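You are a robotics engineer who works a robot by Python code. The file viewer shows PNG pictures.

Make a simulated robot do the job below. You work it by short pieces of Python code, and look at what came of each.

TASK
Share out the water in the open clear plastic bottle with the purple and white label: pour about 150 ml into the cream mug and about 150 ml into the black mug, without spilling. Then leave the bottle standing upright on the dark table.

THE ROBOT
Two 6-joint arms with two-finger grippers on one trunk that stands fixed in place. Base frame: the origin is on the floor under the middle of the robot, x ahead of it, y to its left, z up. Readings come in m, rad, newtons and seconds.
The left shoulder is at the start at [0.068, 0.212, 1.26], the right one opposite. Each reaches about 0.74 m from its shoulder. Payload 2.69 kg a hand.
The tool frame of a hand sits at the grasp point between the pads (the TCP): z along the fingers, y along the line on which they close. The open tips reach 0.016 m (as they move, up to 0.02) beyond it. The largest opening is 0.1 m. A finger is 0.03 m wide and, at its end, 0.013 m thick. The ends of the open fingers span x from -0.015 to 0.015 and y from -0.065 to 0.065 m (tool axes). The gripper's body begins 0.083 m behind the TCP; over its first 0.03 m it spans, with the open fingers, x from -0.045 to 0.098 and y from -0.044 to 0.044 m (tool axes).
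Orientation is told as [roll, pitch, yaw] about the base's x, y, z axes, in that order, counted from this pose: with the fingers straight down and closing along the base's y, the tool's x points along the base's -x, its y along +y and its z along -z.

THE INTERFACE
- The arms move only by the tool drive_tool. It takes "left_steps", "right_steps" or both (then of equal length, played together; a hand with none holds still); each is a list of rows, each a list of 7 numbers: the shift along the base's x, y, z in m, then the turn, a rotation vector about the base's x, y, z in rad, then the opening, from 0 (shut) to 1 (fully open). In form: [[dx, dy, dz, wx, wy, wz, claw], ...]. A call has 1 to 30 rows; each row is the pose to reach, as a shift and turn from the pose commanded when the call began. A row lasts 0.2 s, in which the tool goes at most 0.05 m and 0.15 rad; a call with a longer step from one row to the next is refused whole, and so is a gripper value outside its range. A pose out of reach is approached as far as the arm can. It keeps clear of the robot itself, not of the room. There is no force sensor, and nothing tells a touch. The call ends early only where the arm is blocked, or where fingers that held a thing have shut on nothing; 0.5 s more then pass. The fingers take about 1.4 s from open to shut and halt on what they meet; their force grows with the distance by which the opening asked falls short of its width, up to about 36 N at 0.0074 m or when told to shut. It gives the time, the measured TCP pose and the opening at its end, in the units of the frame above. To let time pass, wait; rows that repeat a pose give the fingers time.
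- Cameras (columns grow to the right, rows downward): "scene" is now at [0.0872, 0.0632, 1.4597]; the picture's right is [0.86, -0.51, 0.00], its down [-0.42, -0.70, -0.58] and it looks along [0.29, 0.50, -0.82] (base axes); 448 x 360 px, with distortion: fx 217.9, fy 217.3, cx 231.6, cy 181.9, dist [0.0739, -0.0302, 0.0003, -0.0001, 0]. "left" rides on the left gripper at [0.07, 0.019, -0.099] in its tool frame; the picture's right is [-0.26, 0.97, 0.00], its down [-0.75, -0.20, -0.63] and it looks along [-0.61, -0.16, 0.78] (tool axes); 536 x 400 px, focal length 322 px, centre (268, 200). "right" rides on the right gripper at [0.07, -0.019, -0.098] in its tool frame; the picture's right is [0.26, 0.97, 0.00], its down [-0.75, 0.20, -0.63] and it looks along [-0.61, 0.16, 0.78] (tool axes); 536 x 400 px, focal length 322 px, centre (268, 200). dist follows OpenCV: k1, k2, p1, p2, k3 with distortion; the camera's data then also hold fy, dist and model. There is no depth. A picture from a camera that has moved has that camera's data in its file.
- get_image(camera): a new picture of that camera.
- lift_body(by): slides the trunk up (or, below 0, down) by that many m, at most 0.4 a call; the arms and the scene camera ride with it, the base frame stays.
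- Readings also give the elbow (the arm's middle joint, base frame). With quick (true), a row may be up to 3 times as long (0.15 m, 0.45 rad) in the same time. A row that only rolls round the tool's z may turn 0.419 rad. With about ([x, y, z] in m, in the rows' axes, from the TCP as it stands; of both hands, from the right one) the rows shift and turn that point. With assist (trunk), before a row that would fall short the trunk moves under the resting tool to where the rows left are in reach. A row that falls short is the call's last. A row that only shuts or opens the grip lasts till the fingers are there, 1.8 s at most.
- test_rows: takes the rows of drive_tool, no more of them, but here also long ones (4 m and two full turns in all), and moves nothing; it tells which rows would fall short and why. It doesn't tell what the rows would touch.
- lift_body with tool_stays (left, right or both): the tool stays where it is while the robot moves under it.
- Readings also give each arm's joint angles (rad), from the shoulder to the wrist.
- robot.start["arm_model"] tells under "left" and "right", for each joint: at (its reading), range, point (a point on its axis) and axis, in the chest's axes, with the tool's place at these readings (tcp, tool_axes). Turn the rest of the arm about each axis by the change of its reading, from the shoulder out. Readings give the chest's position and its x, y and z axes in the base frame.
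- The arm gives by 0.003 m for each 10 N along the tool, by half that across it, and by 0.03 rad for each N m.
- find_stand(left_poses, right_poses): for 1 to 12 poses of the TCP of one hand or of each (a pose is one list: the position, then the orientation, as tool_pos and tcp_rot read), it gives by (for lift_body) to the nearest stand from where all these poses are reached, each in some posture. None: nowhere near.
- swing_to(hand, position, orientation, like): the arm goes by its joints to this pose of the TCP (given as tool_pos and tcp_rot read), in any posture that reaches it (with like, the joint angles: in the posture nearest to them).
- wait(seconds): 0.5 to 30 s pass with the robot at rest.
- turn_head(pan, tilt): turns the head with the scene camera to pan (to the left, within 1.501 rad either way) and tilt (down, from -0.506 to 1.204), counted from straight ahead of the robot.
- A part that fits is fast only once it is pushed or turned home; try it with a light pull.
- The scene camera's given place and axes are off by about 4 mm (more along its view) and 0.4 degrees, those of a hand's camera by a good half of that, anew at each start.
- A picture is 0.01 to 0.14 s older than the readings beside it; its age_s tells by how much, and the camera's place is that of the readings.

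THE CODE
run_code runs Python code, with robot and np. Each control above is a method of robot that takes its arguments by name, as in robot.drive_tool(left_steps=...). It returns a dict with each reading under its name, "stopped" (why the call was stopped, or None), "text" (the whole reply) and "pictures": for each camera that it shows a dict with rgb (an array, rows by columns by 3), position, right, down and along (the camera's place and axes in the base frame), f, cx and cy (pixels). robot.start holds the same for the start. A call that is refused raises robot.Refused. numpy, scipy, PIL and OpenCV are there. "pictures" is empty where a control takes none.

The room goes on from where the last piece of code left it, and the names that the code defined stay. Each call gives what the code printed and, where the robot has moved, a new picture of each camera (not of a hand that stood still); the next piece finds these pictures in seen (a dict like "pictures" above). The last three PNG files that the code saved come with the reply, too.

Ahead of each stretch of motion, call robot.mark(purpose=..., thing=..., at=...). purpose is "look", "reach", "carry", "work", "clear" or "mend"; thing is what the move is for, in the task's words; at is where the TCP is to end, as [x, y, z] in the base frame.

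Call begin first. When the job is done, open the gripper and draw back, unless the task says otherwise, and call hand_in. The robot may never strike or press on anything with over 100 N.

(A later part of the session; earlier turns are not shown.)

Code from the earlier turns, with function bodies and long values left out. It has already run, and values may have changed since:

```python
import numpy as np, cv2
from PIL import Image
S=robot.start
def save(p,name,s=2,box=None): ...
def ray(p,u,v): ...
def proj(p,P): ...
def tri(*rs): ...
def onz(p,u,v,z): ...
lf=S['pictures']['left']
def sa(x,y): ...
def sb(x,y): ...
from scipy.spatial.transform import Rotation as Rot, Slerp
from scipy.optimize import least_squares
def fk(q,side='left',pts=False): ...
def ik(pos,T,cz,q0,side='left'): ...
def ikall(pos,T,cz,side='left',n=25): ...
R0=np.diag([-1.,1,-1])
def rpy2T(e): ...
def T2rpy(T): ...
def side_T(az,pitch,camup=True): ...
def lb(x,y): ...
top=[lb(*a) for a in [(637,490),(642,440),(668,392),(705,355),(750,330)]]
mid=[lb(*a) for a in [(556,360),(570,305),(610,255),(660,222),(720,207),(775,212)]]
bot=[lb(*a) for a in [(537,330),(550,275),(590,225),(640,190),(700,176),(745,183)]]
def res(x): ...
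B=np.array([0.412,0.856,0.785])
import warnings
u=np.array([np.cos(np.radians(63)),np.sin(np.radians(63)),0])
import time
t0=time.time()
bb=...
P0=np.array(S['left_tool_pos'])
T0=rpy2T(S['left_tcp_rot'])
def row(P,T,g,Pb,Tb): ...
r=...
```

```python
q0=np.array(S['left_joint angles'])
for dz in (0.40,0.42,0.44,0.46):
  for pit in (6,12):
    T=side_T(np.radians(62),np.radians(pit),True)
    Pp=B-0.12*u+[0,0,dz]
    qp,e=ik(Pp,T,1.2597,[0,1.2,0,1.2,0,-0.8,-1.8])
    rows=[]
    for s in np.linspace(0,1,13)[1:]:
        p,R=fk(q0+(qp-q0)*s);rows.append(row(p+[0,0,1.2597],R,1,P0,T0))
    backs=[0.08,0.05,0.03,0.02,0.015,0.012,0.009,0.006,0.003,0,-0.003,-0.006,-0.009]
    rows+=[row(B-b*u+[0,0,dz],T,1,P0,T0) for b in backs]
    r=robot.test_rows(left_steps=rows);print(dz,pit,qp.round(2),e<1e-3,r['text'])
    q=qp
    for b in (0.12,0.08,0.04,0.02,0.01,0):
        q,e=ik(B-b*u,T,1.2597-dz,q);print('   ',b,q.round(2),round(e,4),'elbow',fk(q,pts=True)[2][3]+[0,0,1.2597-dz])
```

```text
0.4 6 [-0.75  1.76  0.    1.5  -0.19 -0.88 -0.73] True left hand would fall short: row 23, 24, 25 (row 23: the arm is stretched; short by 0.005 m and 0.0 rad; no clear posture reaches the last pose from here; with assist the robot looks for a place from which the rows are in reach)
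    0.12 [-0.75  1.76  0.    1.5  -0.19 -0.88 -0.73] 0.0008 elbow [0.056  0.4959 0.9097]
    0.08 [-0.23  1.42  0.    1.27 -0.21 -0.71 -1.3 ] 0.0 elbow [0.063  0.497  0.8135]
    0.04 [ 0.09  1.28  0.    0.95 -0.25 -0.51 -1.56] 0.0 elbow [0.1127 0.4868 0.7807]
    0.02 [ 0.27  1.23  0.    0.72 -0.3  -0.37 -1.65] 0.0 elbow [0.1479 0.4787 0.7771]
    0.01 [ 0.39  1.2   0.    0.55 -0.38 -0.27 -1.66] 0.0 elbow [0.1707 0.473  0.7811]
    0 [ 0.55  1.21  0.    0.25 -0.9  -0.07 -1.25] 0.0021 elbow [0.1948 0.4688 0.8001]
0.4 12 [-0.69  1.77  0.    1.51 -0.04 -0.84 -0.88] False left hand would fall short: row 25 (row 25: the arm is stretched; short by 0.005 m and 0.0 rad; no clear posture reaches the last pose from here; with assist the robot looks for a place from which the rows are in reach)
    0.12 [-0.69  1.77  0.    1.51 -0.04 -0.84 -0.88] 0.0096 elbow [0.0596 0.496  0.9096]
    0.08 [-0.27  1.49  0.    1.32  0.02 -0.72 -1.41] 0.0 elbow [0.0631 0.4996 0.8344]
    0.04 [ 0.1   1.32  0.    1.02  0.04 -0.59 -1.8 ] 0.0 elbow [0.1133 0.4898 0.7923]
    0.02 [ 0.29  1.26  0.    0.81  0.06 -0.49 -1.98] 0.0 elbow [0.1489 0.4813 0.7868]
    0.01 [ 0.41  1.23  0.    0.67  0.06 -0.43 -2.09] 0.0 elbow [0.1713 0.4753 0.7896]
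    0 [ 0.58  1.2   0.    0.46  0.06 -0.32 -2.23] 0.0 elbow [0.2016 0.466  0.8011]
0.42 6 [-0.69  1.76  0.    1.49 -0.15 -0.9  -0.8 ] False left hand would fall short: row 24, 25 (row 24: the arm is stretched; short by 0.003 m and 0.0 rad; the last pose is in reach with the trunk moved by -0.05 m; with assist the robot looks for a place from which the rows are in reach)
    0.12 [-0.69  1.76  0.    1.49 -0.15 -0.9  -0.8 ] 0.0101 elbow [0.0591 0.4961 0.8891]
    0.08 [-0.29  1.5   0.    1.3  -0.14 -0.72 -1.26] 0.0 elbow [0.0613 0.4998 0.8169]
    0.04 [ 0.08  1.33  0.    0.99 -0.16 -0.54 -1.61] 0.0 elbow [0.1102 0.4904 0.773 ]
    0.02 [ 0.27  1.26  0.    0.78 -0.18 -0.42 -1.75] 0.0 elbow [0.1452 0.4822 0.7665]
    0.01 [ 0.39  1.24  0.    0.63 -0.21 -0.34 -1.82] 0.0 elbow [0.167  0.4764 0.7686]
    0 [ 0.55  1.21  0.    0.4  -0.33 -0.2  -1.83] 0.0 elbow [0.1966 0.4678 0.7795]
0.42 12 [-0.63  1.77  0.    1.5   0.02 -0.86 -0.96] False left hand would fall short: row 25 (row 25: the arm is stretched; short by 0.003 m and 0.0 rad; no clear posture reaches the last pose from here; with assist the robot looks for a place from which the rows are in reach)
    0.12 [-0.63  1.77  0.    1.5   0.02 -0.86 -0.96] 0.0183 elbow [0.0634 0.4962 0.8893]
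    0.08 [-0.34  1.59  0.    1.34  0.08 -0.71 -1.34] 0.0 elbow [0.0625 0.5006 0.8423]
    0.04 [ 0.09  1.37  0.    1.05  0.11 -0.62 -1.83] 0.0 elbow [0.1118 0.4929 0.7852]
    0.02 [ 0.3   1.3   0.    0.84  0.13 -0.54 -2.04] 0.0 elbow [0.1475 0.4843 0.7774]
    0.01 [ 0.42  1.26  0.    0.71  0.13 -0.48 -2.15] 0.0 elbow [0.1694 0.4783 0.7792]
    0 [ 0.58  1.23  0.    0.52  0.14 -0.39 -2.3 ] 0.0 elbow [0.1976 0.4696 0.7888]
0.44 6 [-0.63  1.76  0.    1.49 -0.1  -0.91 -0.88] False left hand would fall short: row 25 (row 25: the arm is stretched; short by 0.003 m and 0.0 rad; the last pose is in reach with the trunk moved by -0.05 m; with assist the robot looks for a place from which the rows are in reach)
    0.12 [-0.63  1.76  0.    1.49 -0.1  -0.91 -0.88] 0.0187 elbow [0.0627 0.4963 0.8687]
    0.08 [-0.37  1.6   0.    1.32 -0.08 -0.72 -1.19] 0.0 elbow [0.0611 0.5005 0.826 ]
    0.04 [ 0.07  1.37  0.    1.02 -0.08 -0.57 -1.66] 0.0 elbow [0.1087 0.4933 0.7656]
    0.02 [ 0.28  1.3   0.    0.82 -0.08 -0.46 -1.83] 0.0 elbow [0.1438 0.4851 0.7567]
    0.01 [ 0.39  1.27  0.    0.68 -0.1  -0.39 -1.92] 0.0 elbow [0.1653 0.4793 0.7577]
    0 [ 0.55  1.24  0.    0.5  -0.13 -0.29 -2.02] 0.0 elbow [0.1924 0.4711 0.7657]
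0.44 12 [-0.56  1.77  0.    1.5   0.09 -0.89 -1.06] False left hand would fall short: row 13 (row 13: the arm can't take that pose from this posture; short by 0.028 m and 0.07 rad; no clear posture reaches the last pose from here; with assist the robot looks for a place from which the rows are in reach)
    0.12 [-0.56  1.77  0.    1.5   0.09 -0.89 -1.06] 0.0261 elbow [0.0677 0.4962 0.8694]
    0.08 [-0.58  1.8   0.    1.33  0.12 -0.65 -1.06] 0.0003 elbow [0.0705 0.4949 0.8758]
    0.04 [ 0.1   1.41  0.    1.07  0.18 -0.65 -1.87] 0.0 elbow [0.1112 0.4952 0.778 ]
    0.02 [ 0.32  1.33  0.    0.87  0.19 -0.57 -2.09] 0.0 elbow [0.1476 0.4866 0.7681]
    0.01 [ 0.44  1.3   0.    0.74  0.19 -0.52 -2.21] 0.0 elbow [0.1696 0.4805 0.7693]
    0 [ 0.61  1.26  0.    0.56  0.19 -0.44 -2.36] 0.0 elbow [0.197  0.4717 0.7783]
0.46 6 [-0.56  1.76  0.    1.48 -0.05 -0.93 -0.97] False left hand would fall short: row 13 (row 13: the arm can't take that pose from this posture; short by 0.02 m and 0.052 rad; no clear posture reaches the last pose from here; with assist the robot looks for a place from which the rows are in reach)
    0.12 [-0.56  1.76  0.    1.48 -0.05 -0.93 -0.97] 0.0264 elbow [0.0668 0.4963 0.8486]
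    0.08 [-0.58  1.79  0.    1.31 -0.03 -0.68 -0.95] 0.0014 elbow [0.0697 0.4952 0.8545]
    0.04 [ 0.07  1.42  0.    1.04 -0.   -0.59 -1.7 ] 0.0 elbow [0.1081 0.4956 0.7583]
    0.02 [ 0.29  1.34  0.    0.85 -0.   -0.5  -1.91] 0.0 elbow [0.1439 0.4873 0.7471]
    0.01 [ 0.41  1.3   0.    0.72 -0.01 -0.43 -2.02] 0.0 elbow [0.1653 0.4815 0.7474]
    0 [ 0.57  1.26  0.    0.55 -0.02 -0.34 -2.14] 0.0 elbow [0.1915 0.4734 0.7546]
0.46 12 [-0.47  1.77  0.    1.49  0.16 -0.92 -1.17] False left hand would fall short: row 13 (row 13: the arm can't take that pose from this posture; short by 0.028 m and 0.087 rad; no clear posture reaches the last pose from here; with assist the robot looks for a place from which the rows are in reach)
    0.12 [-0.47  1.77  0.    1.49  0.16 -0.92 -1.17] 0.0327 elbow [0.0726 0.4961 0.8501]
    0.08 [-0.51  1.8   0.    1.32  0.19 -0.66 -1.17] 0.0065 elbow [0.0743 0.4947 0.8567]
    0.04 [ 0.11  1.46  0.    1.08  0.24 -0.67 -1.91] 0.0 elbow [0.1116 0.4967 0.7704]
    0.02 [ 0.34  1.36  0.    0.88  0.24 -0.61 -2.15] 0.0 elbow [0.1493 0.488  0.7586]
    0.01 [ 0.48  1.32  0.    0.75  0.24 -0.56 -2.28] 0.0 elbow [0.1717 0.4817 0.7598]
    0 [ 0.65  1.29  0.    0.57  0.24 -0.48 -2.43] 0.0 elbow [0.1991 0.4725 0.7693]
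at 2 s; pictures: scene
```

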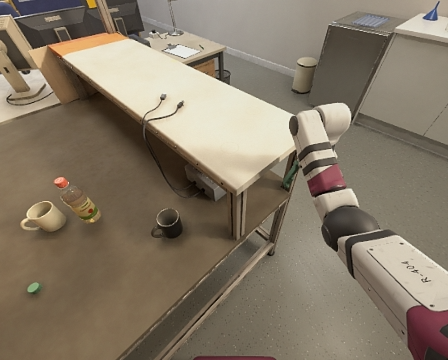

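```python
CZ0=1.2597
Tg=side_T(np.radians(62),np.radians(10),True)
Pp=B-0.08*u+[0,0,0.405]
qp,e=ik(Pp,Tg,CZ0,[-0.2,1.45,0,1.3,0,-0.7,-1.4]);print(qp,e)
N=22
def smooth(s): return s*s*(3-2*s)
path=[]
# roll leads, pitch follows
zt0=T0[:,2]
def Tpath(s):
    # fingers-down pose has tool x at azimuth 180; grasp has it at azimuth 62
    az=np.radians(180+(62-180)*min(1,smooth(min(1,s/0.75))))
    pit=np.radians(90+(10-90)*smooth(np.clip((s-0.25)/0.75,0,1)))
    Ty=side_T(az,np.pi/2,True)
    ax=np.array([np.sin(np.radians(62)),-np.cos(np.radians(62)),0])
    return Rot.from_rotvec(ax*(np.pi/2-pit)).as_matrix()@Ty
w0=P0-0.205*T0[:,2];w1=Pp-0.205*Tg[:,2]
q=q0;prev=T0;pp=P0
N=26
for s in np.linspace(0,1,N+1)[1:]:
    T=Tpath(s);P=w0+(w1-w0)*smooth(s)+0.205*T[:,2]
    q,e=ik(P,T,CZ0,q);path.append((P,T))
    print(round(s,2),P.round(3),q.round(2),round(e,4),round(Rot.from_matrix(T@prev.T).magnitude(),3),round(np.linalg.norm(P-pp),3),(T@[-0.61,-0.16,0.78]).round(2));prev=T;pp=P
print(robot.test_rows(left_steps=[row(P,T,1,P0,T0) for P,T in path])['text'])
print(robot.test_rows(right_steps=[[-0.07*s,-0.07*s,-0.04*s,0,0,0,1] for s in (0.25,0.5,0.75,1)])['text'])
```

```text
[-0.272   1.4876  0.      1.3106 -0.0434 -0.7176 -1.3609] 9.981509951174577e-10
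0.04 [0.239 0.697 1.099] [-0.13  1.73  0.    1.01  1.77 -1.55 -0.6 ] 0.0 0.016 0.001 [ 0.61 -0.17 -0.78]
0.08 [0.24  0.696 1.098] [-0.14  1.74  0.    1.02  1.79 -1.54 -0.64] 0.0 0.045 0.002 [ 0.6  -0.2  -0.78]
0.12 [0.241 0.694 1.097] [-0.17  1.75  0.    1.04  1.81 -1.52 -0.7 ] 0.0 0.071 0.003 [ 0.58 -0.24 -0.78]
0.15 [0.242 0.692 1.095] [-0.2   1.76  0.    1.06  1.83 -1.5  -0.78] 0.0 0.093 0.003 [ 0.56 -0.29 -0.78]
0.19 [0.243 0.689 1.092] [-0.23  1.77  0.    1.08  1.86 -1.47 -0.88] 0.0 0.112 0.004 [ 0.52 -0.35 -0.78]
0.23 [0.245 0.685 1.089] [-0.27  1.79  0.    1.11  1.89 -1.44 -1.  ] 0.0 0.128 0.005 [ 0.47 -0.42 -0.78]
0.27 [0.247 0.682 1.086] [-0.31  1.81  0.    1.14  1.92 -1.4  -1.12] 0.0 0.141 0.005 [ 0.41 -0.48 -0.78]
0.31 [0.251 0.681 1.082] [-0.36  1.83  0.    1.17  1.94 -1.34 -1.26] 0.0 0.151 0.005 [ 0.34 -0.52 -0.79]
0.35 [0.257 0.684 1.078] [-0.4   1.84  0.    1.2   1.94 -1.27 -1.39] 0.0 0.161 0.007 [ 0.27 -0.54 -0.8 ]
0.38 [0.264 0.689 1.075] [-0.45  1.86  0.    1.24  1.94 -1.18 -1.52] 0.0 0.168 0.01 [ 0.2  -0.53 -0.83]
0.42 [0.273 0.696 1.073] [-0.49  1.88  0.    1.27  1.91 -1.07 -1.63] 0.0 0.172 0.012 [ 0.13 -0.49 -0.87]
0.46 [0.283 0.706 1.072] [-0.54  1.9   0.    1.31  1.86 -0.96 -1.73] 0.0 0.174 0.014 [ 0.07 -0.43 -0.91]
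0.5 [0.294 0.716 1.073] [-0.59  1.91  0.    1.34  1.79 -0.84 -1.79] 0.0 0.172 0.015 [ 0.02 -0.34 -0.94]
0.54 [0.305 0.727 1.077] [-0.65  1.93  0.    1.38  1.69 -0.72 -1.81] 0.0 0.167 0.016 [-0.02 -0.23 -0.98]
0.58 [0.316 0.738 1.083] [-0.67  1.92  0.    1.4   1.5  -0.64 -1.78] 0.0 0.159 0.017 [-0.04 -0.11 -1.  ]
0.62 [0.327 0.749 1.091] [-0.79  1.96  0.    1.41  1.32 -0.5  -1.66] 0.0 0.148 0.017 [-0.05  0.02 -1.  ]
0.65 [0.337 0.759 1.102] [-0.88  1.98  0.    1.4   1.05 -0.4  -1.45] 0.0 0.135 0.017 [-0.04  0.14 -0.99]
0.69 [0.346 0.767 1.114] [-0.97  2.    0.    1.36  0.73 -0.34 -1.16] 0.0 0.121 0.017 [-0.02  0.25 -0.97]
0.73 [0.354 0.774 1.127] [-1.04  2.03  0.    1.3   0.41 -0.31 -0.84] 0.0 0.106 0.017 [ 0.01  0.35 -0.94]
0.77 [0.36  0.778 1.14 ] [-1.08  2.05  0.    1.25  0.18 -0.33 -0.59] 0.0 0.095 0.016 [ 0.05  0.43 -0.91]
0.81 [0.365 0.782 1.153] [-1.11  2.06  0.    1.23  0.04 -0.39 -0.44] 0.0 0.087 0.014 [ 0.08  0.5  -0.87]
0.85 [0.369 0.784 1.165] [-1.12  2.07  0.    1.22 -0.03 -0.45 -0.35] 0.0 0.076 0.013 [ 0.11  0.55 -0.83]
0.88 [0.372 0.785 1.175] [-1.13  2.08  0.    1.22 -0.08 -0.51 -0.3 ] 0.0 0.063 0.011 [ 0.14  0.6  -0.79]
0.92 [0.374 0.785 1.183] [-1.13  2.09  0.    1.22 -0.1  -0.56 -0.27] 0.0 0.048 0.008 [ 0.16  0.63 -0.76]
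0.96 [0.375 0.785 1.188] [-1.14  2.09  0.    1.22 -0.11 -0.59 -0.26] 0.0 0.03 0.005 [ 0.17  0.65 -0.74]
1.0 [0.376 0.785 1.19 ] [-1.14  2.09  0.    1.22 -0.12 -0.6  -0.25] 0.0 0.011 0.002 [ 0.17  0.66 -0.74]
every row is in reach
right hand would fall short: row 1, 2, 3, 4 (row 1: joint 5 at its end (1 is at the shoulder); short by 0.024 m and 0.0 rad; the last pose is in reach with the trunk moved by 0.05 m; with assist the robot looks for a place from which the rows are in reach)
at 2 s; pictures: scene
```

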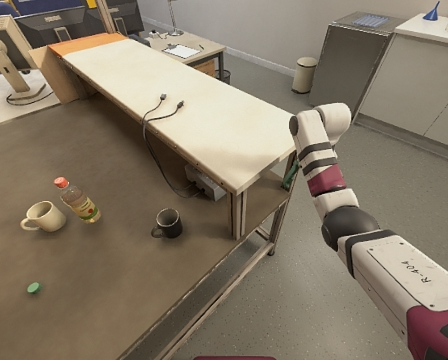

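```python
for d in ([-0.02,-0.14,-0.02],[-0.03,-0.13,-0.04],[0,-0.15,0]):
    print(d,robot.test_rows(right_steps=[list(np.array(d)*s)+[0,0,0,1] for s in (0.1,0.25,0.5,0.75,1)])['text'])
    print(ik(np.array(S['right_tool_pos'])+d,R0,CZ0,S['right_joint angles'],'right'))
Rc=T0.T@np.stack([lf['right'],lf['down'],lf['along']],1);tc=T0.T@(lf['position']-P0)
def camat(P,T):
    R=T@Rc
    return dict(position=P+T@tc,right=R[:,0],down=R[:,1],along=R[:,2],f=322.4,cx=268,cy=200)
for yaw in (-45,-60,-75):
    c_=camat(P0,Rot.from_euler('z',yaw,degrees=True).as_matrix()@T0)
    print(yaw,proj(c_,np.array([[0.0,0.5,0.68],[0.06,0.5,0.68],[0.06,0.58,0.68],[0.15,0.35,0.68],[0.17,0.65,0.68]])).round(0).tolist())
```

```text
[-0.02, -0.14, -0.02] every row is in reach
(array([ 0.8189,  0.4263,  0.    ,  1.1098,  0.4126, -1.9323,  0.0542]), np.float64(1.958285566317195e-12))
[-0.03, -0.13, -0.04] every row is in reach
(array([ 0.7557,  0.3919,  0.    ,  1.1722,  0.3912, -1.9239,  0.0742]), np.float64(5.554759416574932e-14))
[0, -0.15, 0] every row is in reach
(array([ 0.9429,  0.4505,  0.    ,  0.9166,  0.4056, -1.8786, -0.002 ]), np.float64(5.362290754763843e-09))
-45 [[61.0, 46.0], [103.0, 67.0], [115.0, 16.0], [134.0, 163.0], [207.0, 11.0]]
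-60 [[95.0, 97.0], [133.0, 106.0], [133.0, 57.0], [179.0, 186.0], [212.0, 28.0]]
-75 [[132.0, 134.0], [166.0, 134.0], [156.0, 90.0], [224.0, 200.0], [220.0, 43.0]]
at 2 s; pictures: scene
```

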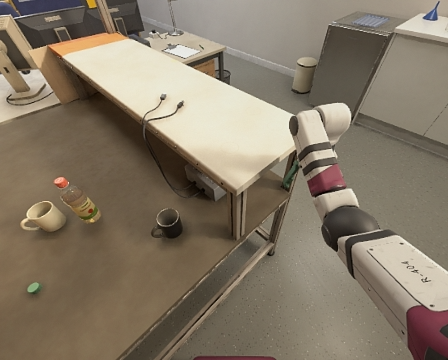

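```python
robot.mark(purpose="reach",thing="the open bottle with the purple and white label",at=[float(x) for x in B])
ss=[smooth(s) for s in np.linspace(0,1,8)[1:]]
d=np.array([-0.03,-0.13,-0.04])
r=robot.drive_tool(left_steps=[[0.01*s,-0.01*s,-0.01*s,0,0,np.radians(-45)*s,1] for s in ss],right_steps=[list(d*s)+[0,0,0,1] for s in ss])
print(r['text'])
lf2=r['pictures']['left']
```

```text
Traceback (most recent call last):
  File "code13", line 5, in <module>
    r=robot.drive_tool(left_steps=[[0.01*s,-0.01*s,-0.01*s,0,0,np.radians(-45)*s,1] for s in ss],right_steps=[list(d*s)+[0,0,0,1] for s in ss])
Refused: row 3 steps farther than a row can; nothing moved
at 2 s; pictures: scene
```

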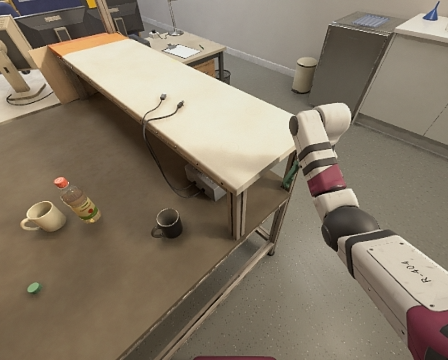

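```python
ss=[smooth(s) for s in np.linspace(0,1,10)[1:]]
r=robot.drive_tool(left_steps=[[0.01*s,-0.01*s,-0.01*s,0,0,np.radians(-45)*s,1] for s in ss],right_steps=[list(d*s)+[0,0,0,1] for s in ss])
print(r['text'])
lf2=robot.get_image(camera='left')['pictures']['left']
```

```text
clock: 3.7
left_tool_pos: [0.2479, 0.6869, 1.091]
left_tcp_rot: [-0.001, -0.001, -0.787]
left_finger_gap: 0.0999
left_joint angles: [-0.169, 1.74, 0.0, 1.087, 1.801, -1.508, -1.314]
left_elbow: [0.0891, 0.4948, 1.3066]
right_tool_pos: [0.5325, -0.3417, 0.9441]
right_tcp_rot: [0.003, 0.001, 0.001]
right_finger_gap: 0.1
right_joint angles: [0.756, 0.393, 0.0, 1.175, 0.393, -1.925, 0.075]
right_elbow: [0.2995, -0.2914, 1.0919]
left joints allow a turn about the tool's z of: [1.571, -4.189]
right joints allow a turn about the tool's z of: [2.793, -2.967]
trunk travel left (down, up): [-0.818, 0.122]
chest position: [-0.0003, -0.0006, 1.2597]
chest axes: [[1.0, -0.0001, -0.0002], [0.0001, 1.0, 0.0], [0.0002, 0.0, 1.0]]
head pan, tilt: [-0.002, 0.848]
at 4 s; pictures: scene, right, left
```

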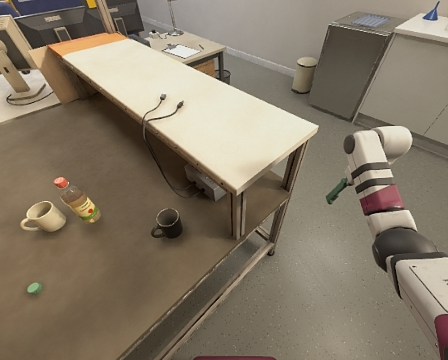

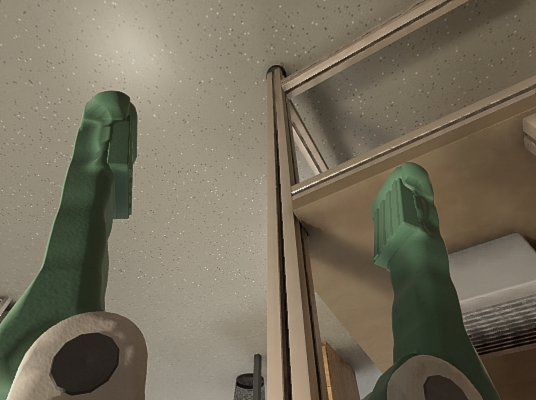

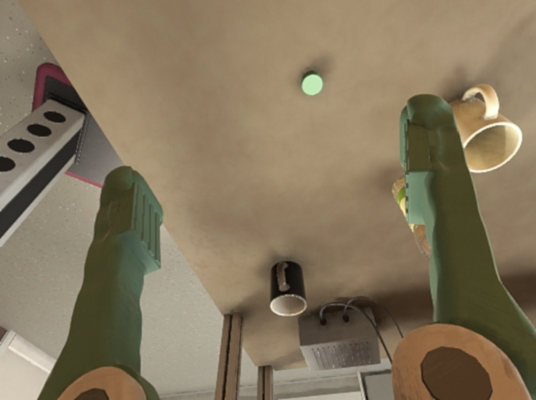

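```python
robot.mark(purpose="reach",thing="the open bottle with the purple and white label",at=[float(x) for x in B])
Pp=B-0.072*u+[0,0,0.403]
qp,e=ik(Pp,Tg,CZ0,[-0.2,1.45,0,1.3,0,-0.7,-1.4]);print(qp,e)
r=robot.swing_to(hand='left',position=[float(x) for x in Pp],orientation=[float(x) for x in T2rpy(Tg)],like=[float(x) for x in qp])
print(r['text'])
lf3=robot.get_image(camera='left')['pictures']['left']
r=robot.turn_head(pan=0.85,tilt=0.55)
sc3=robot.get_image(camera='scene')['pictures']['scene']
print(rpy2T(r['left_tcp_rot']),Tg)
```

```text
[-0.191   1.4383  0.      1.255  -0.0457 -0.6916 -1.4476] 5.0817920425162947e-08
clock: 6.6
left_tool_pos: [0.3791, 0.7925, 1.1879]
left_tcp_rot: [-0.002, 1.395, -2.057]
left_finger_gap: 0.0999
left_joint angles: [-0.188, 1.438, 0.0, 1.258, -0.04, -0.702, -1.454]
left_elbow: [0.0722, 0.501, 1.2173]
right_tool_pos: [0.532, -0.3413, 0.9442]
right_tcp_rot: [0.001, -0.001, 0.001]
right_finger_gap: 0.1
right_joint angles: [0.752, 0.391, 0.0, 1.182, 0.391, -1.929, 0.077]
right_elbow: [0.2964, -0.2916, 1.0907]
trunk travel left (down, up): [-0.818, 0.122]
chest position: [-0.0002, -0.0003, 1.2597]
chest axes: [[1.0, 0.0, -0.0002], [0.0, 1.0, -0.0002], [0.0002, 0.0002, 1.0]]
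head pan, tilt: [-0.002, 0.848]
[[ 0.0817  0.8855  0.4574]
 [ 0.1557 -0.4646  0.8717]
 [ 0.9844  0.     -0.1759]] [[ 0.0815  0.8829  0.4623]
 [ 0.1533 -0.4695  0.8695]
 [ 0.9848  0.     -0.1736]]
at 8 s; pictures: scene, left
```

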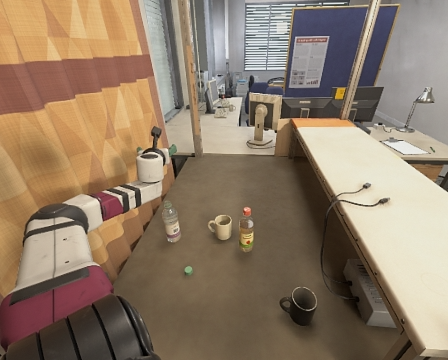

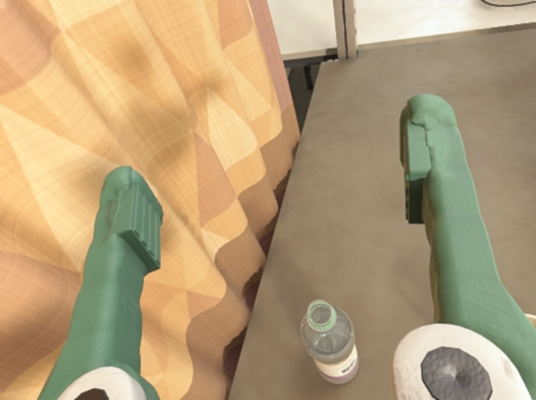

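```python
save(lf3,'a.png',8,(280,285,380,395))
save(sc3,'b.png',6,(150,190,330,335))
print(tri(ray(lf3,320.5,312),ray(sc3,167.5,203)))
print(onz(lf3,320.5,312,0.9),onz(lf3,339,366,0.68))
```

```text
(array([0.4066, 0.8489, 0.9021]), [0.00643570316305612, 0.006435703163056212])
[0.4009 0.8523 0.9   ] [0.3973 0.8457 0.68  ]
at 8 s; pictures: a.png, b.png
```

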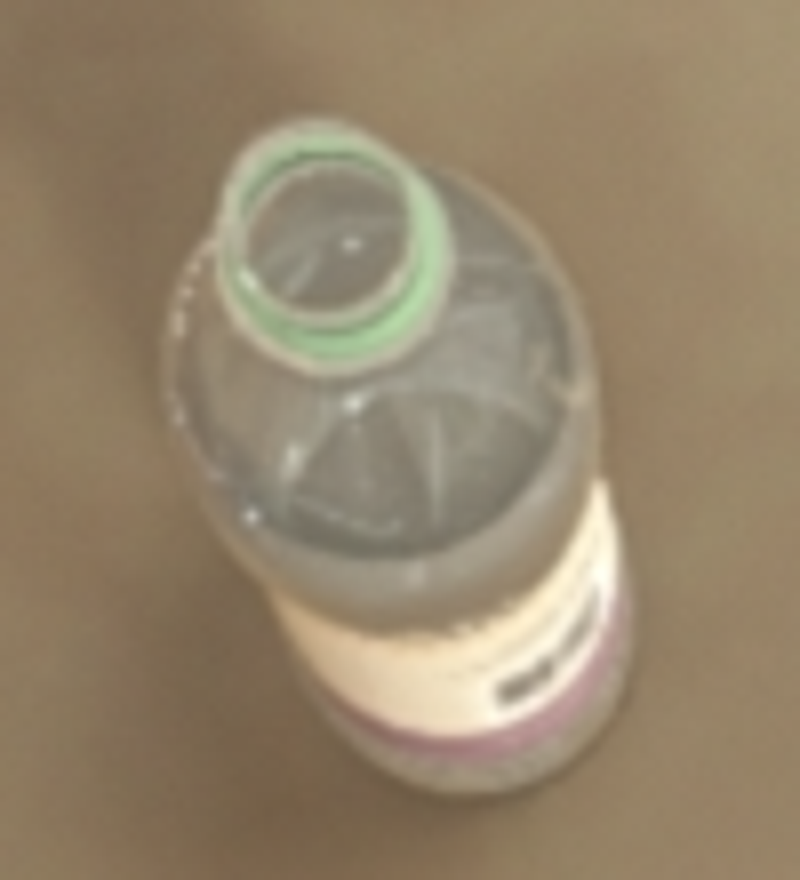

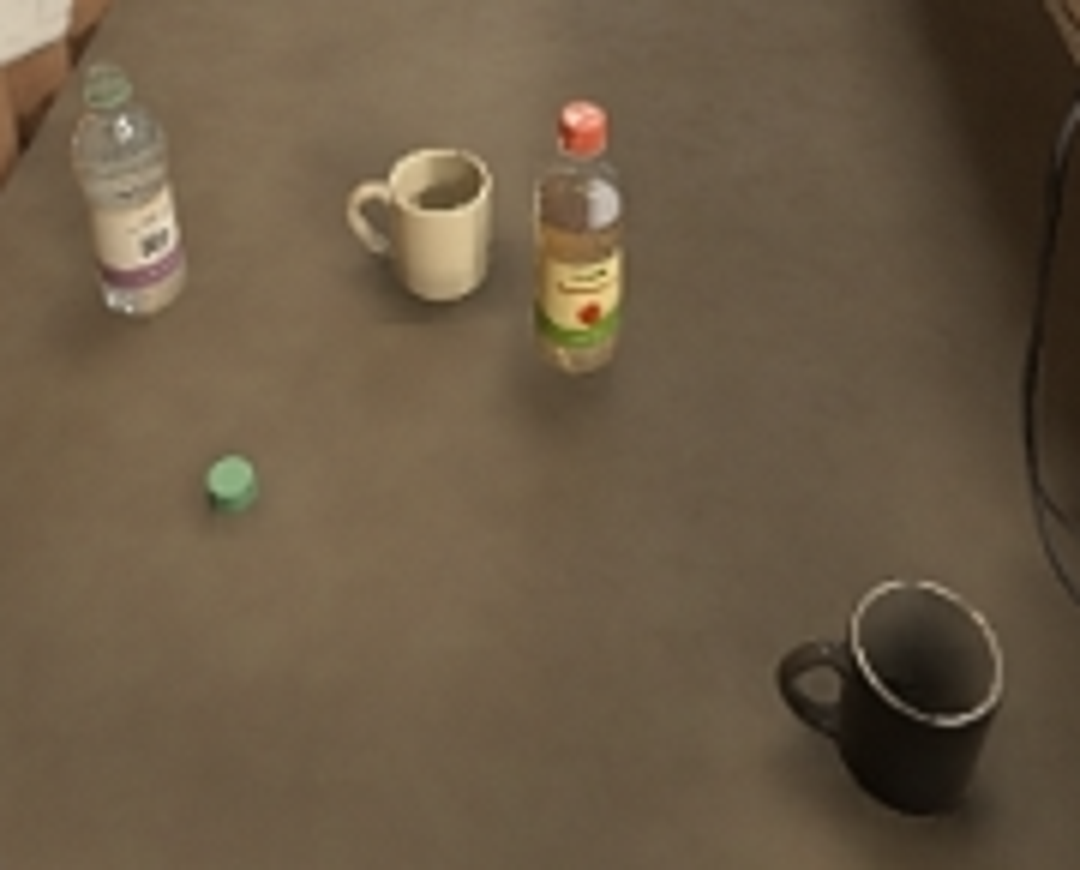

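```python
robot.mark(purpose="reach",thing="the open bottle with the purple and white label",at=[0.402,0.851,0.785])
r=robot.lift_body(by=-0.29);print(r['text'])
def grab(cam,n=1):
    ps=[robot.get_image(camera=cam)['pictures'][cam] for i in range(n)]
    p=dict(ps[-1]);p['rgb']=np.mean([x['rgb'].astype(float) for x in ps],0).round().astype(np.uint8);return p
lf4=grab('left',4);sc4=grab('scene',4);r4=r
save(lf4,'a.png',3,(130,0,440,400))
save(sc4,'b.png',2.5)
```

```text
clock: 12.1
left_tool_pos: [0.3806, 0.7915, 0.8983]
left_tcp_rot: [0.002, 1.395, -2.053]
left_finger_gap: 0.0999
left_joint angles: [-0.183, 1.436, 0.0, 1.255, -0.038, -0.7, -1.457]
left_elbow: [0.0703, 0.4979, 0.9282]
right_tool_pos: [0.5331, -0.3427, 0.6539]
right_tcp_rot: [0.001, -0.001, 0.001]
right_finger_gap: 0.1
right_joint angles: [0.752, 0.393, 0.0, 1.182, 0.393, -1.929, 0.077]
right_elbow: [0.3006, -0.292, 0.7988]
trunk travel left (down, up): [-0.528, 0.412]
chest position: [-0.0003, 0.0008, 0.9703]
chest axes: [[1.0, 0.0, -0.0001], [0.0, 1.0, -0.0001], [0.0001, 0.0001, 1.0]]
head pan, tilt: [0.85, 0.55]
at 12 s; pictures: scene, right, left, a.png, b.png
```

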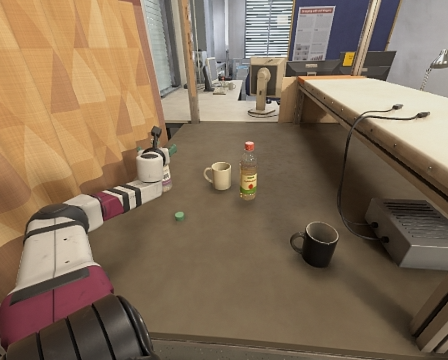

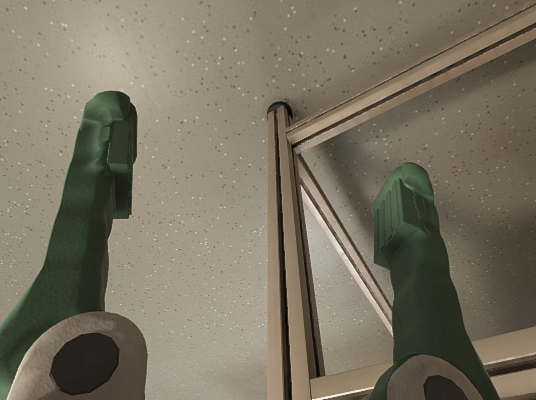

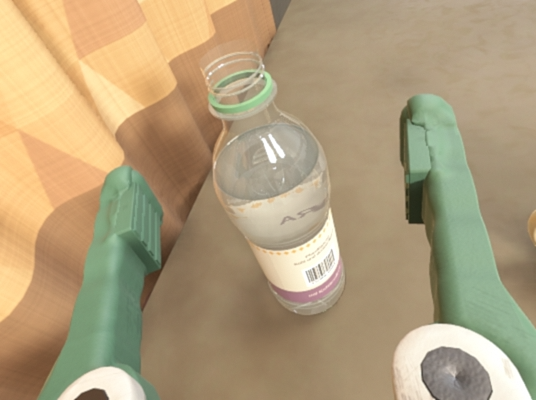

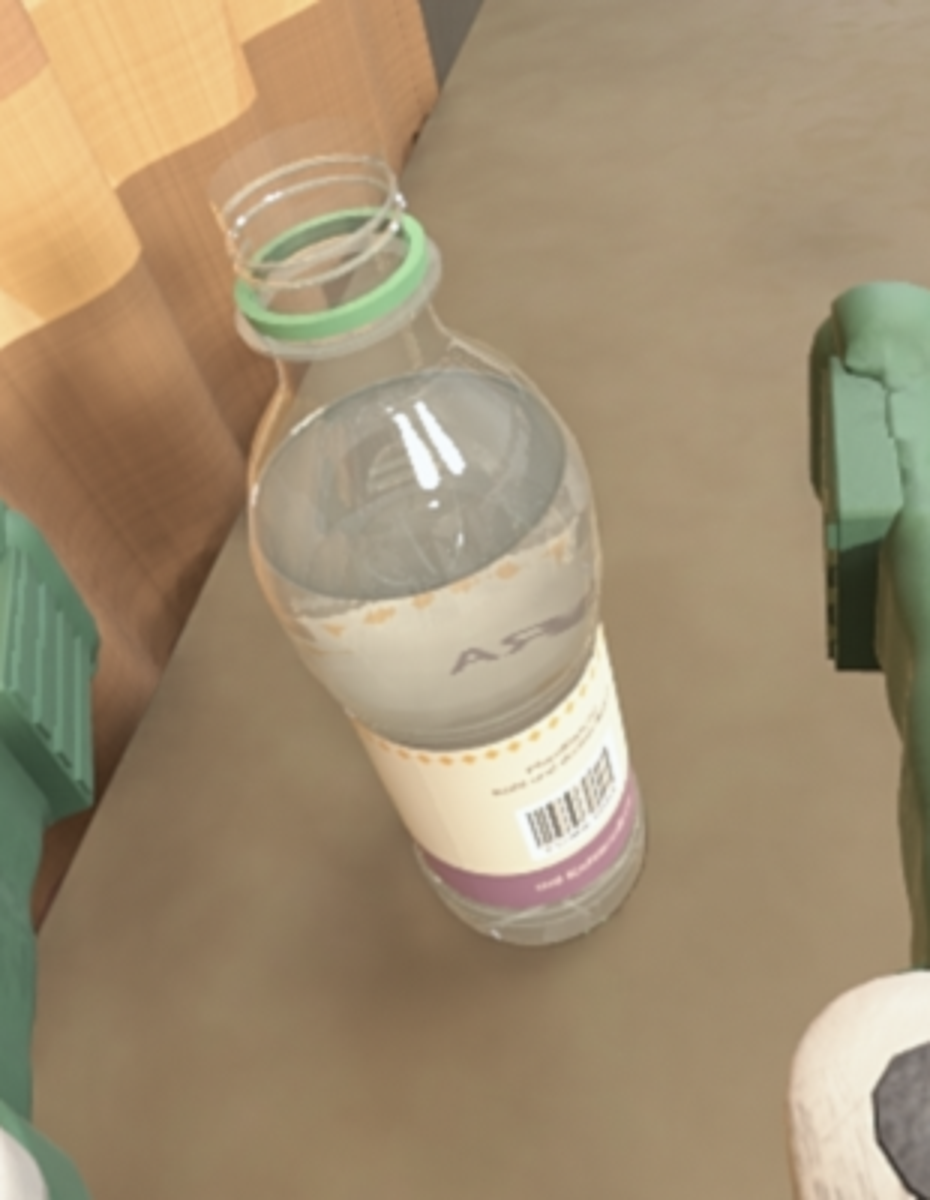

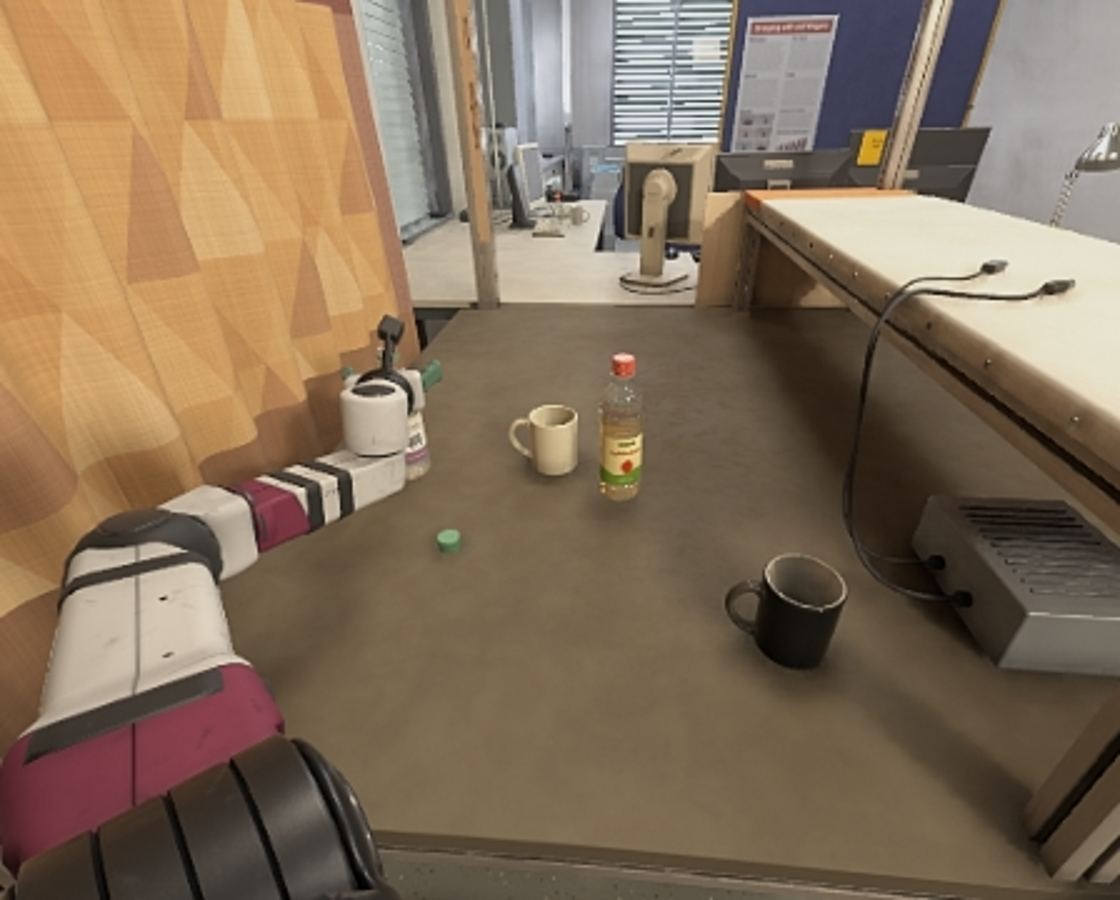

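```python
from PIL import ImageDraw
def zoom(p,name,box,s,curves=(),grid=10,gain=None):
    a=p['rgb'][box[1]:box[3],box[0]:box[2]].astype(float)
    if gain:
        lo,hi=np.percentile(a,[1,99]);a=np.clip((a-lo)/(hi-lo)*255,0,255)
    im=Image.fromarray(a.astype(np.uint8));im=im.resize((int(im.width*s),int(im.height*s)),Image.BICUBIC)
    dr=ImageDraw.Draw(im)
    if grid:
        for x in range((box[0]//grid+1)*grid,box[2],grid):
            dr.text(((x-box[0])*s-8,0),str(x),fill=(0,0,255))
            for y in range((box[1]//grid+1)*grid,box[3],grid):
                X,Y=(x-box[0])*s,(y-box[1])*s;dr.ellipse([X-1,Y-1,X+1,Y+1],fill=(0,0,255))
        for y in range((box[1]//grid+1)*grid,box[3],grid): dr.text((0,(y-box[1])*s-5),str(y),fill=(0,0,255))
    cols=[(255,0,0),(0,200,255),(255,0,255),(0,255,0),(255,255,0)]
    for i,C in enumerate(curves):
        for x,y in (proj(p,C)-box[:2])*s: dr.ellipse([x-1,y-1,x+1,y+1],fill=cols[i%5])
    im.save(name)
zoom(lf4,'a.png',(190,30,340,180),7,grid=0,gain=1)
zoom(lf4,'b.png',(200,160,360,320),7,grid=0,gain=1)
o,d_=ray(sc4,*sb(385,496));w=fk(r['left_joint angles'],pts=True)[2][5]+r['chest position'];print(w,o+d_*np.linalg.norm((w-o)[:2])/np.linalg.norm(d_[:2]))
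```

```text
[0.2852 0.6143 0.9349] [0.2853 0.6143 0.824 ]
at 12 s; pictures: a.png, b.png
```

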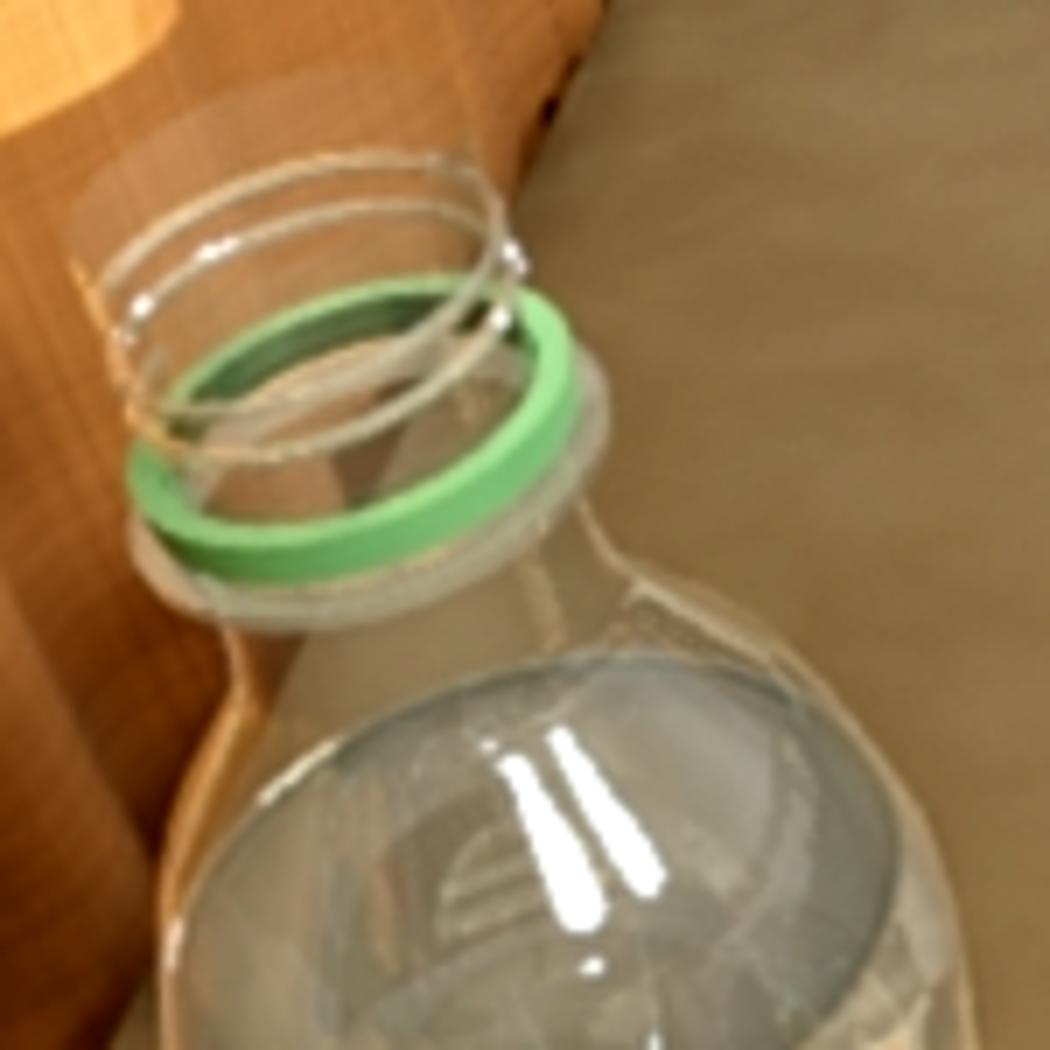

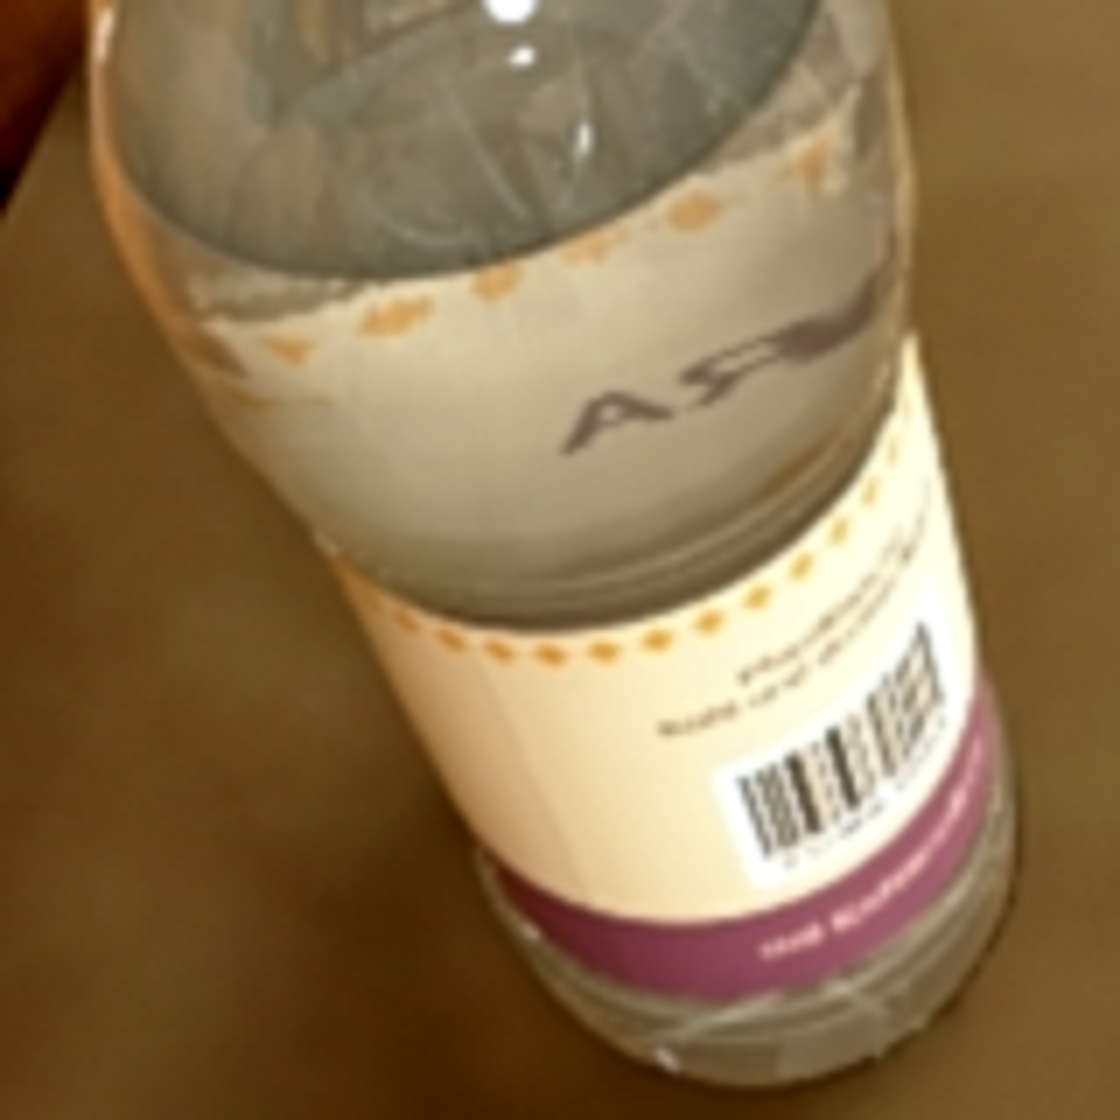

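```python
A4=lambda L:[(190+x/7,30+y/7) for x,y in L]
B4=lambda L:[(200+x/7,160+y/7) for x,y in L]
A3=lambda L:[(280+x/8,285+y/8) for x,y in L]
obs={
 'ringtop':[(lf4,A4([(128,475),(175,398),(260,325),(350,287),(450,273),(540,295),(574,350)])),(lf3,A3([(270,152),(330,135),(400,160),(440,220)]))],
 'ringbot':[(lf4,A4([(150,530),(200,568),(280,584),(380,568),(470,527),(545,466),(577,405)])),(lf3,A3([(250,315),(290,352),(340,363),(400,342),(440,290)]))],
 'water':[(lf4,A4([(200,875),(270,795),(400,712),(520,668),(630,652),(740,668),(830,725),(885,800),(898,860),(878,955)])+B4([(118,160),(175,228),(270,269),(380,279),(500,262),(620,213),(720,145)])),(lf3,A3([(185,400),(230,490),(300,542),(380,560),(470,535),(545,460),(572,370),(548,280)]))],
 'labtop':[(lf4,B4([(345,565),(420,612),(520,632),(620,622),(720,590),(820,525),(880,445)])),(lf3,A3([(290,602),(350,632),(410,638),(490,618),(560,565)])),(lf,top)],
 'labmid':[(lf4,B4([(500,862),(580,908),(680,922),(780,902),(870,855),(940,778),(970,715)])),(lf3,A3([(350,705),(400,732),(450,738),(520,720),(580,675),(612,610)])),(lf,mid)],
 'labbot':[(lf4,B4([(540,932),(620,983),(720,1000),(820,980),(910,922),(975,840)])),(lf,bot)],
 'lip':[(lf4,A4([(66,228),(110,170),(200,105),(290,70),(360,62),(430,80)]))],
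 'thr':[(lf4,A4([(105,285),(190,210),(290,168),(380,156),(470,175),(498,225),(455,305),(350,375),(230,410),(150,405)]))],
}
rk={'ringtop':0,'ringbot':0,'water':1,'labtop':2,'labmid':2,'labbot':2,'lip':3,'thr':4}
names=list(obs)
th_=np.linspace(0,2*np.pi,721)
def circ(c,r,z,n=None):
    t=th_ if n is None else np.linspace(0,2*np.pi,n)
    return np.stack([c[0]+r*np.cos(t),c[1]+r*np.sin(t),np.full(len(t),z)],1)
def cres(p,pts,C):
    U=proj(p,C);o=[]
    for a in pts:
        i=min(np.argmin(((U-a)**2).sum(1)),len(U)-2);t=U[i+1]-U[i];t/=np.linalg.norm(t)+1e-12;v=np.array(a)-U[i];o.append(t[0]*v[1]-t[1]*v[0])
    return o
def adj(p,e):
    R=np.stack([p['right'],p['down'],p['along']],1);R2=R@Rot.from_rotvec(e[3:]).as_matrix()
    q=dict(p);q['position']=p['position']+R@e[:3];q['right'],q['down'],q['along']=R2.T;return q
def res(x):
    o=[];e=x[-6:]
    for i,n in enumerate(names):
        for p,pts in obs[n]: o+=cres(adj(p,e),pts,circ(x[:2],x[10+rk[n]],x[2+i]))
    return np.r_[np.array(o)/1.0,e[:3]/0.002,e[3:]/0.004]
s=least_squares(res,[0.402,0.851,0.885,0.881,0.84,0.785,0.725,0.705,0.902,0.895,0.015,0.03,0.033,0.013,0.014]+[0]*6,x_scale=0.001)
print(s.x[:2],dict(zip(names,s.x[2:10].round(4))),s.x[10:15],s.x[-6:],np.sqrt(np.mean(s.fun**2)))
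X=s.x;eL=X[-6:]
zoom(adj(lf4,eL),'a.png',(180,30,370,330),4,[circ(X[:2],X[10+rk[n]],X[2+i],60) for i,n in enumerate(names)],grid=0)
sil=A4([(70,255),(222,630),(232,690),(195,755),(165,830),(158,920),(585,500),(620,560),(700,595),(800,660),(880,760),(940,870),(972,980)])+B4([(88,120),(110,240),(175,345),(230,440),(300,520),(400,700),(470,840),(490,910),(912,150),(912,250),(910,310),(940,470),(978,670),(1010,770),(1018,850),(1000,935)])
def silrz(p,pts,c):
    # tangent points for a surface of revolution, from neighbouring silhouette rays
    out=[]
    for a in pts:
        o,d=ray(p,*a);t=(c-o[:2])@d[:2]/(d[:2]@d[:2]);P=o+t*d;out.append((P[2],np.linalg.norm(P[:2]-c)))
    return np.array(out)
print(silrz(adj(lf4,eL),sil,X[:2]))
```

```text
[0.398  0.8475] {'ringtop': np.float64(0.9103), 'ringbot': np.float64(0.8952), 'water': np.float64(0.8647), 'labtop': np.float64(0.8162), 'labmid': np.float64(0.7534), 'labbot': np.float64(0.7324), 'lip': np.float64(30.701), 'thr': np.float64(0.9203)} [ 0.0161  0.031   0.0325 76.3033 -0.0145] [ 0.0001 -0.0014 -0.0002 -0.0019 -0.0015  0.0022] 2.3997489708775195
[[0.927  0.0125]
 [0.8987 0.0134]
 [0.8939 0.0145]
 [0.8905 0.0189]
 [0.8862 0.0234]
 [0.8795 0.027 ]
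 [0.8983 0.0142]
 [0.8928 0.0154]
 [0.8884 0.0204]
 [0.8812 0.0265]
 [0.8708 0.0309]
 [0.8588 0.034 ]
 [0.8459 0.035 ]
 [0.8707 0.0311]
 [0.859  0.0344]
 [0.8445 0.0341]
 [0.8301 0.0342]
 [0.8143 0.0322]
 [0.7788 0.0325]
 [0.7461 0.0336]
 [0.73   0.0358]
 [0.8356 0.0347]
 [0.8216 0.0332]
 [0.8124 0.032 ]
 [0.7848 0.0321]
 [0.7423 0.0322]
 [0.7168 0.0339]
 [0.6934 0.0331]
 [0.6645 0.0284]]
at 12 s; pictures: a.png
```

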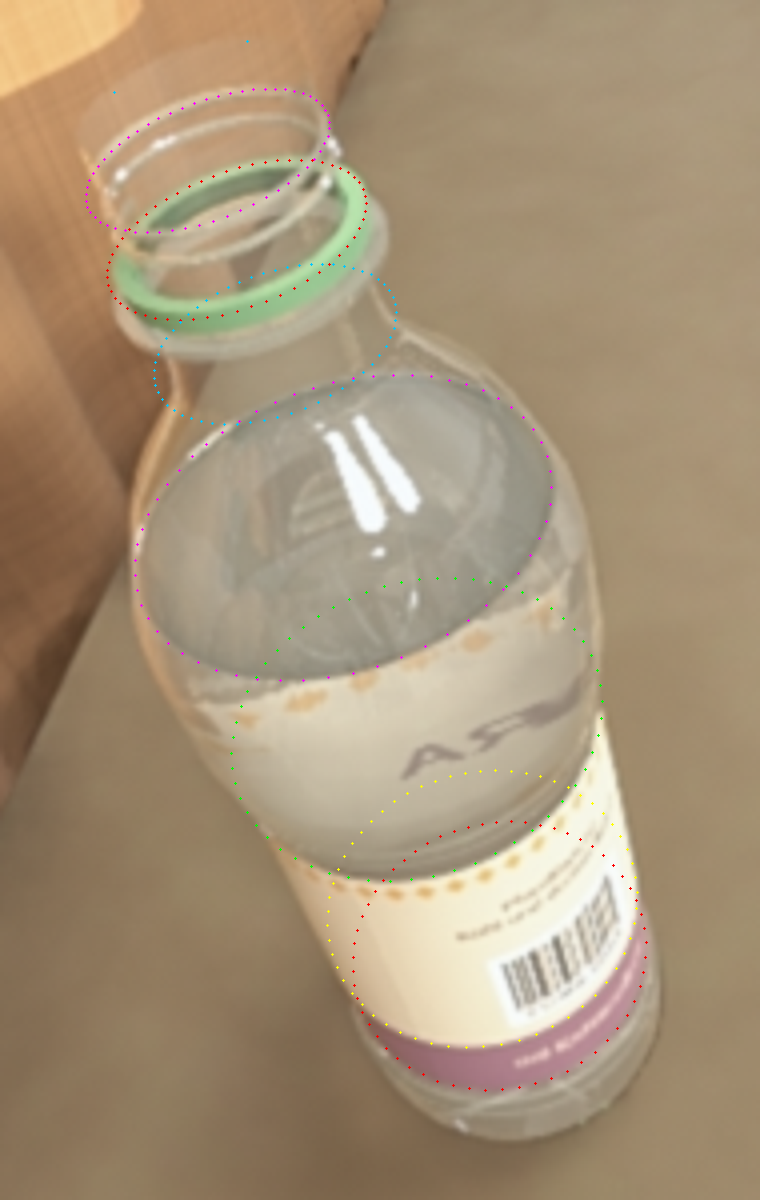

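```python
s=least_squares(res,[0.398,0.8475,0.91,0.906,0.8647,0.816,0.753,0.732,0.926,0.92,0.0155,0.031,0.0325,0.013,0.014]+[0]*6,x_scale=0.001)
print(s.x[:2],dict(zip(names,s.x[2:10].round(4).tolist())),s.x[10:15],s.x[-6:],np.sqrt(np.mean(s.fun**2)))
print(s.fun.round(1))
X=s.x;eL=X[-6:]
cs=[circ(X[:2],X[10+rk[n]],X[2+i],60) for i,n in enumerate(names)]+[circ(X[:2],0.028,0.70,60)]
zoom(adj(lf4,eL),'a.png',(180,30,370,330),4,cs,grid=0)
zoom(adj(lf3,eL),'b.png',(280,285,380,395),8,cs,grid=0)
zoom(adj(lf,eL),'c.png',(350,60,450,170),8,cs,grid=0)
print(silrz(adj(lf4,eL),sil,X[:2]))
```

```text
[0.3966 0.8452] {'ringtop': 0.9116, 'ringbot': 0.9091, 'water': 0.8666, 'labtop': 0.8189, 'labmid': 0.7569, 'labbot': 0.736, 'lip': 0.9281, 'thr': 0.9212} [0.0154 0.0303 0.0317 0.0123 0.0141] [-0.0009 -0.0014  0.0004 -0.0044 -0.0007  0.0011] 0.5727311749096045
[-0.5 -1.4  0.1  0.5  0.6  0.6  0.6 -0.1 -0.   0.2  0.6 -0.9 -1.2 -0.1
  0.3  0.3  0.2 -0.  -0.6  0.1  0.5  0.6  0.8  0.8  0.3 -0.2  0.1  0.5
  0.3 -1.1 -0.7  0.1  1.1 -0.1  0.1 -0.  -0.1  0.1 -0.1  0.1 -0.8 -0.4
 -0.1  0.2  0.   0.   0.3 -0.5 -0.3  0.2  0.2 -0.1  0.2  0.5  0.  -0.1
 -0.7 -1.4 -1.7 -0.8 -1.  -0.1  0.3  0.5  0.3  1.1  0.6 -0.1 -0.7 -0.6
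 -0.4  0.2  0.6  0.8  0.4 -0.1  0.1  0.1  0.4  0.5  0.1 -0.  -0.2  0.3
  0.7  0.6  0.3  0.  -0.3  0.4  0.  -0.1 -0.6 -0.4 -0.3 -0.2  0.2 -0.9
 -0.   0.5  0.4 -0.1  0.6  1.1  0.9  0.  -1.2 -1.7 -0.2  0.7  1.1  0.6
 -0.4 -0.7  0.2 -1.1 -0.2  0.3]
[[0.9277 0.0125]
 [0.9    0.0133]
 [0.8953 0.0144]
 [0.892  0.0188]
 [0.8877 0.0232]
 [0.8812 0.0267]
 [0.8996 0.0136]
 [0.8942 0.0148]
 [0.8899 0.0197]
 [0.8828 0.0257]
 [0.8726 0.03  ]
 [0.8609 0.0331]
 [0.8482 0.0341]
 [0.8725 0.0307]
 [0.8611 0.0339]
 [0.8468 0.0337]
 [0.8326 0.0337]
 [0.8171 0.0318]
 [0.7822 0.0321]
 [0.7499 0.0331]
 [0.7341 0.0353]
 [0.8381 0.0339]
 [0.8243 0.0324]
 [0.8153 0.0312]
 [0.7882 0.0313]
 [0.7463 0.0315]
 [0.7212 0.0332]
 [0.698  0.0325]
 [0.6695 0.0279]]
at 12 s; pictures: a.png, b.png, c.png
```

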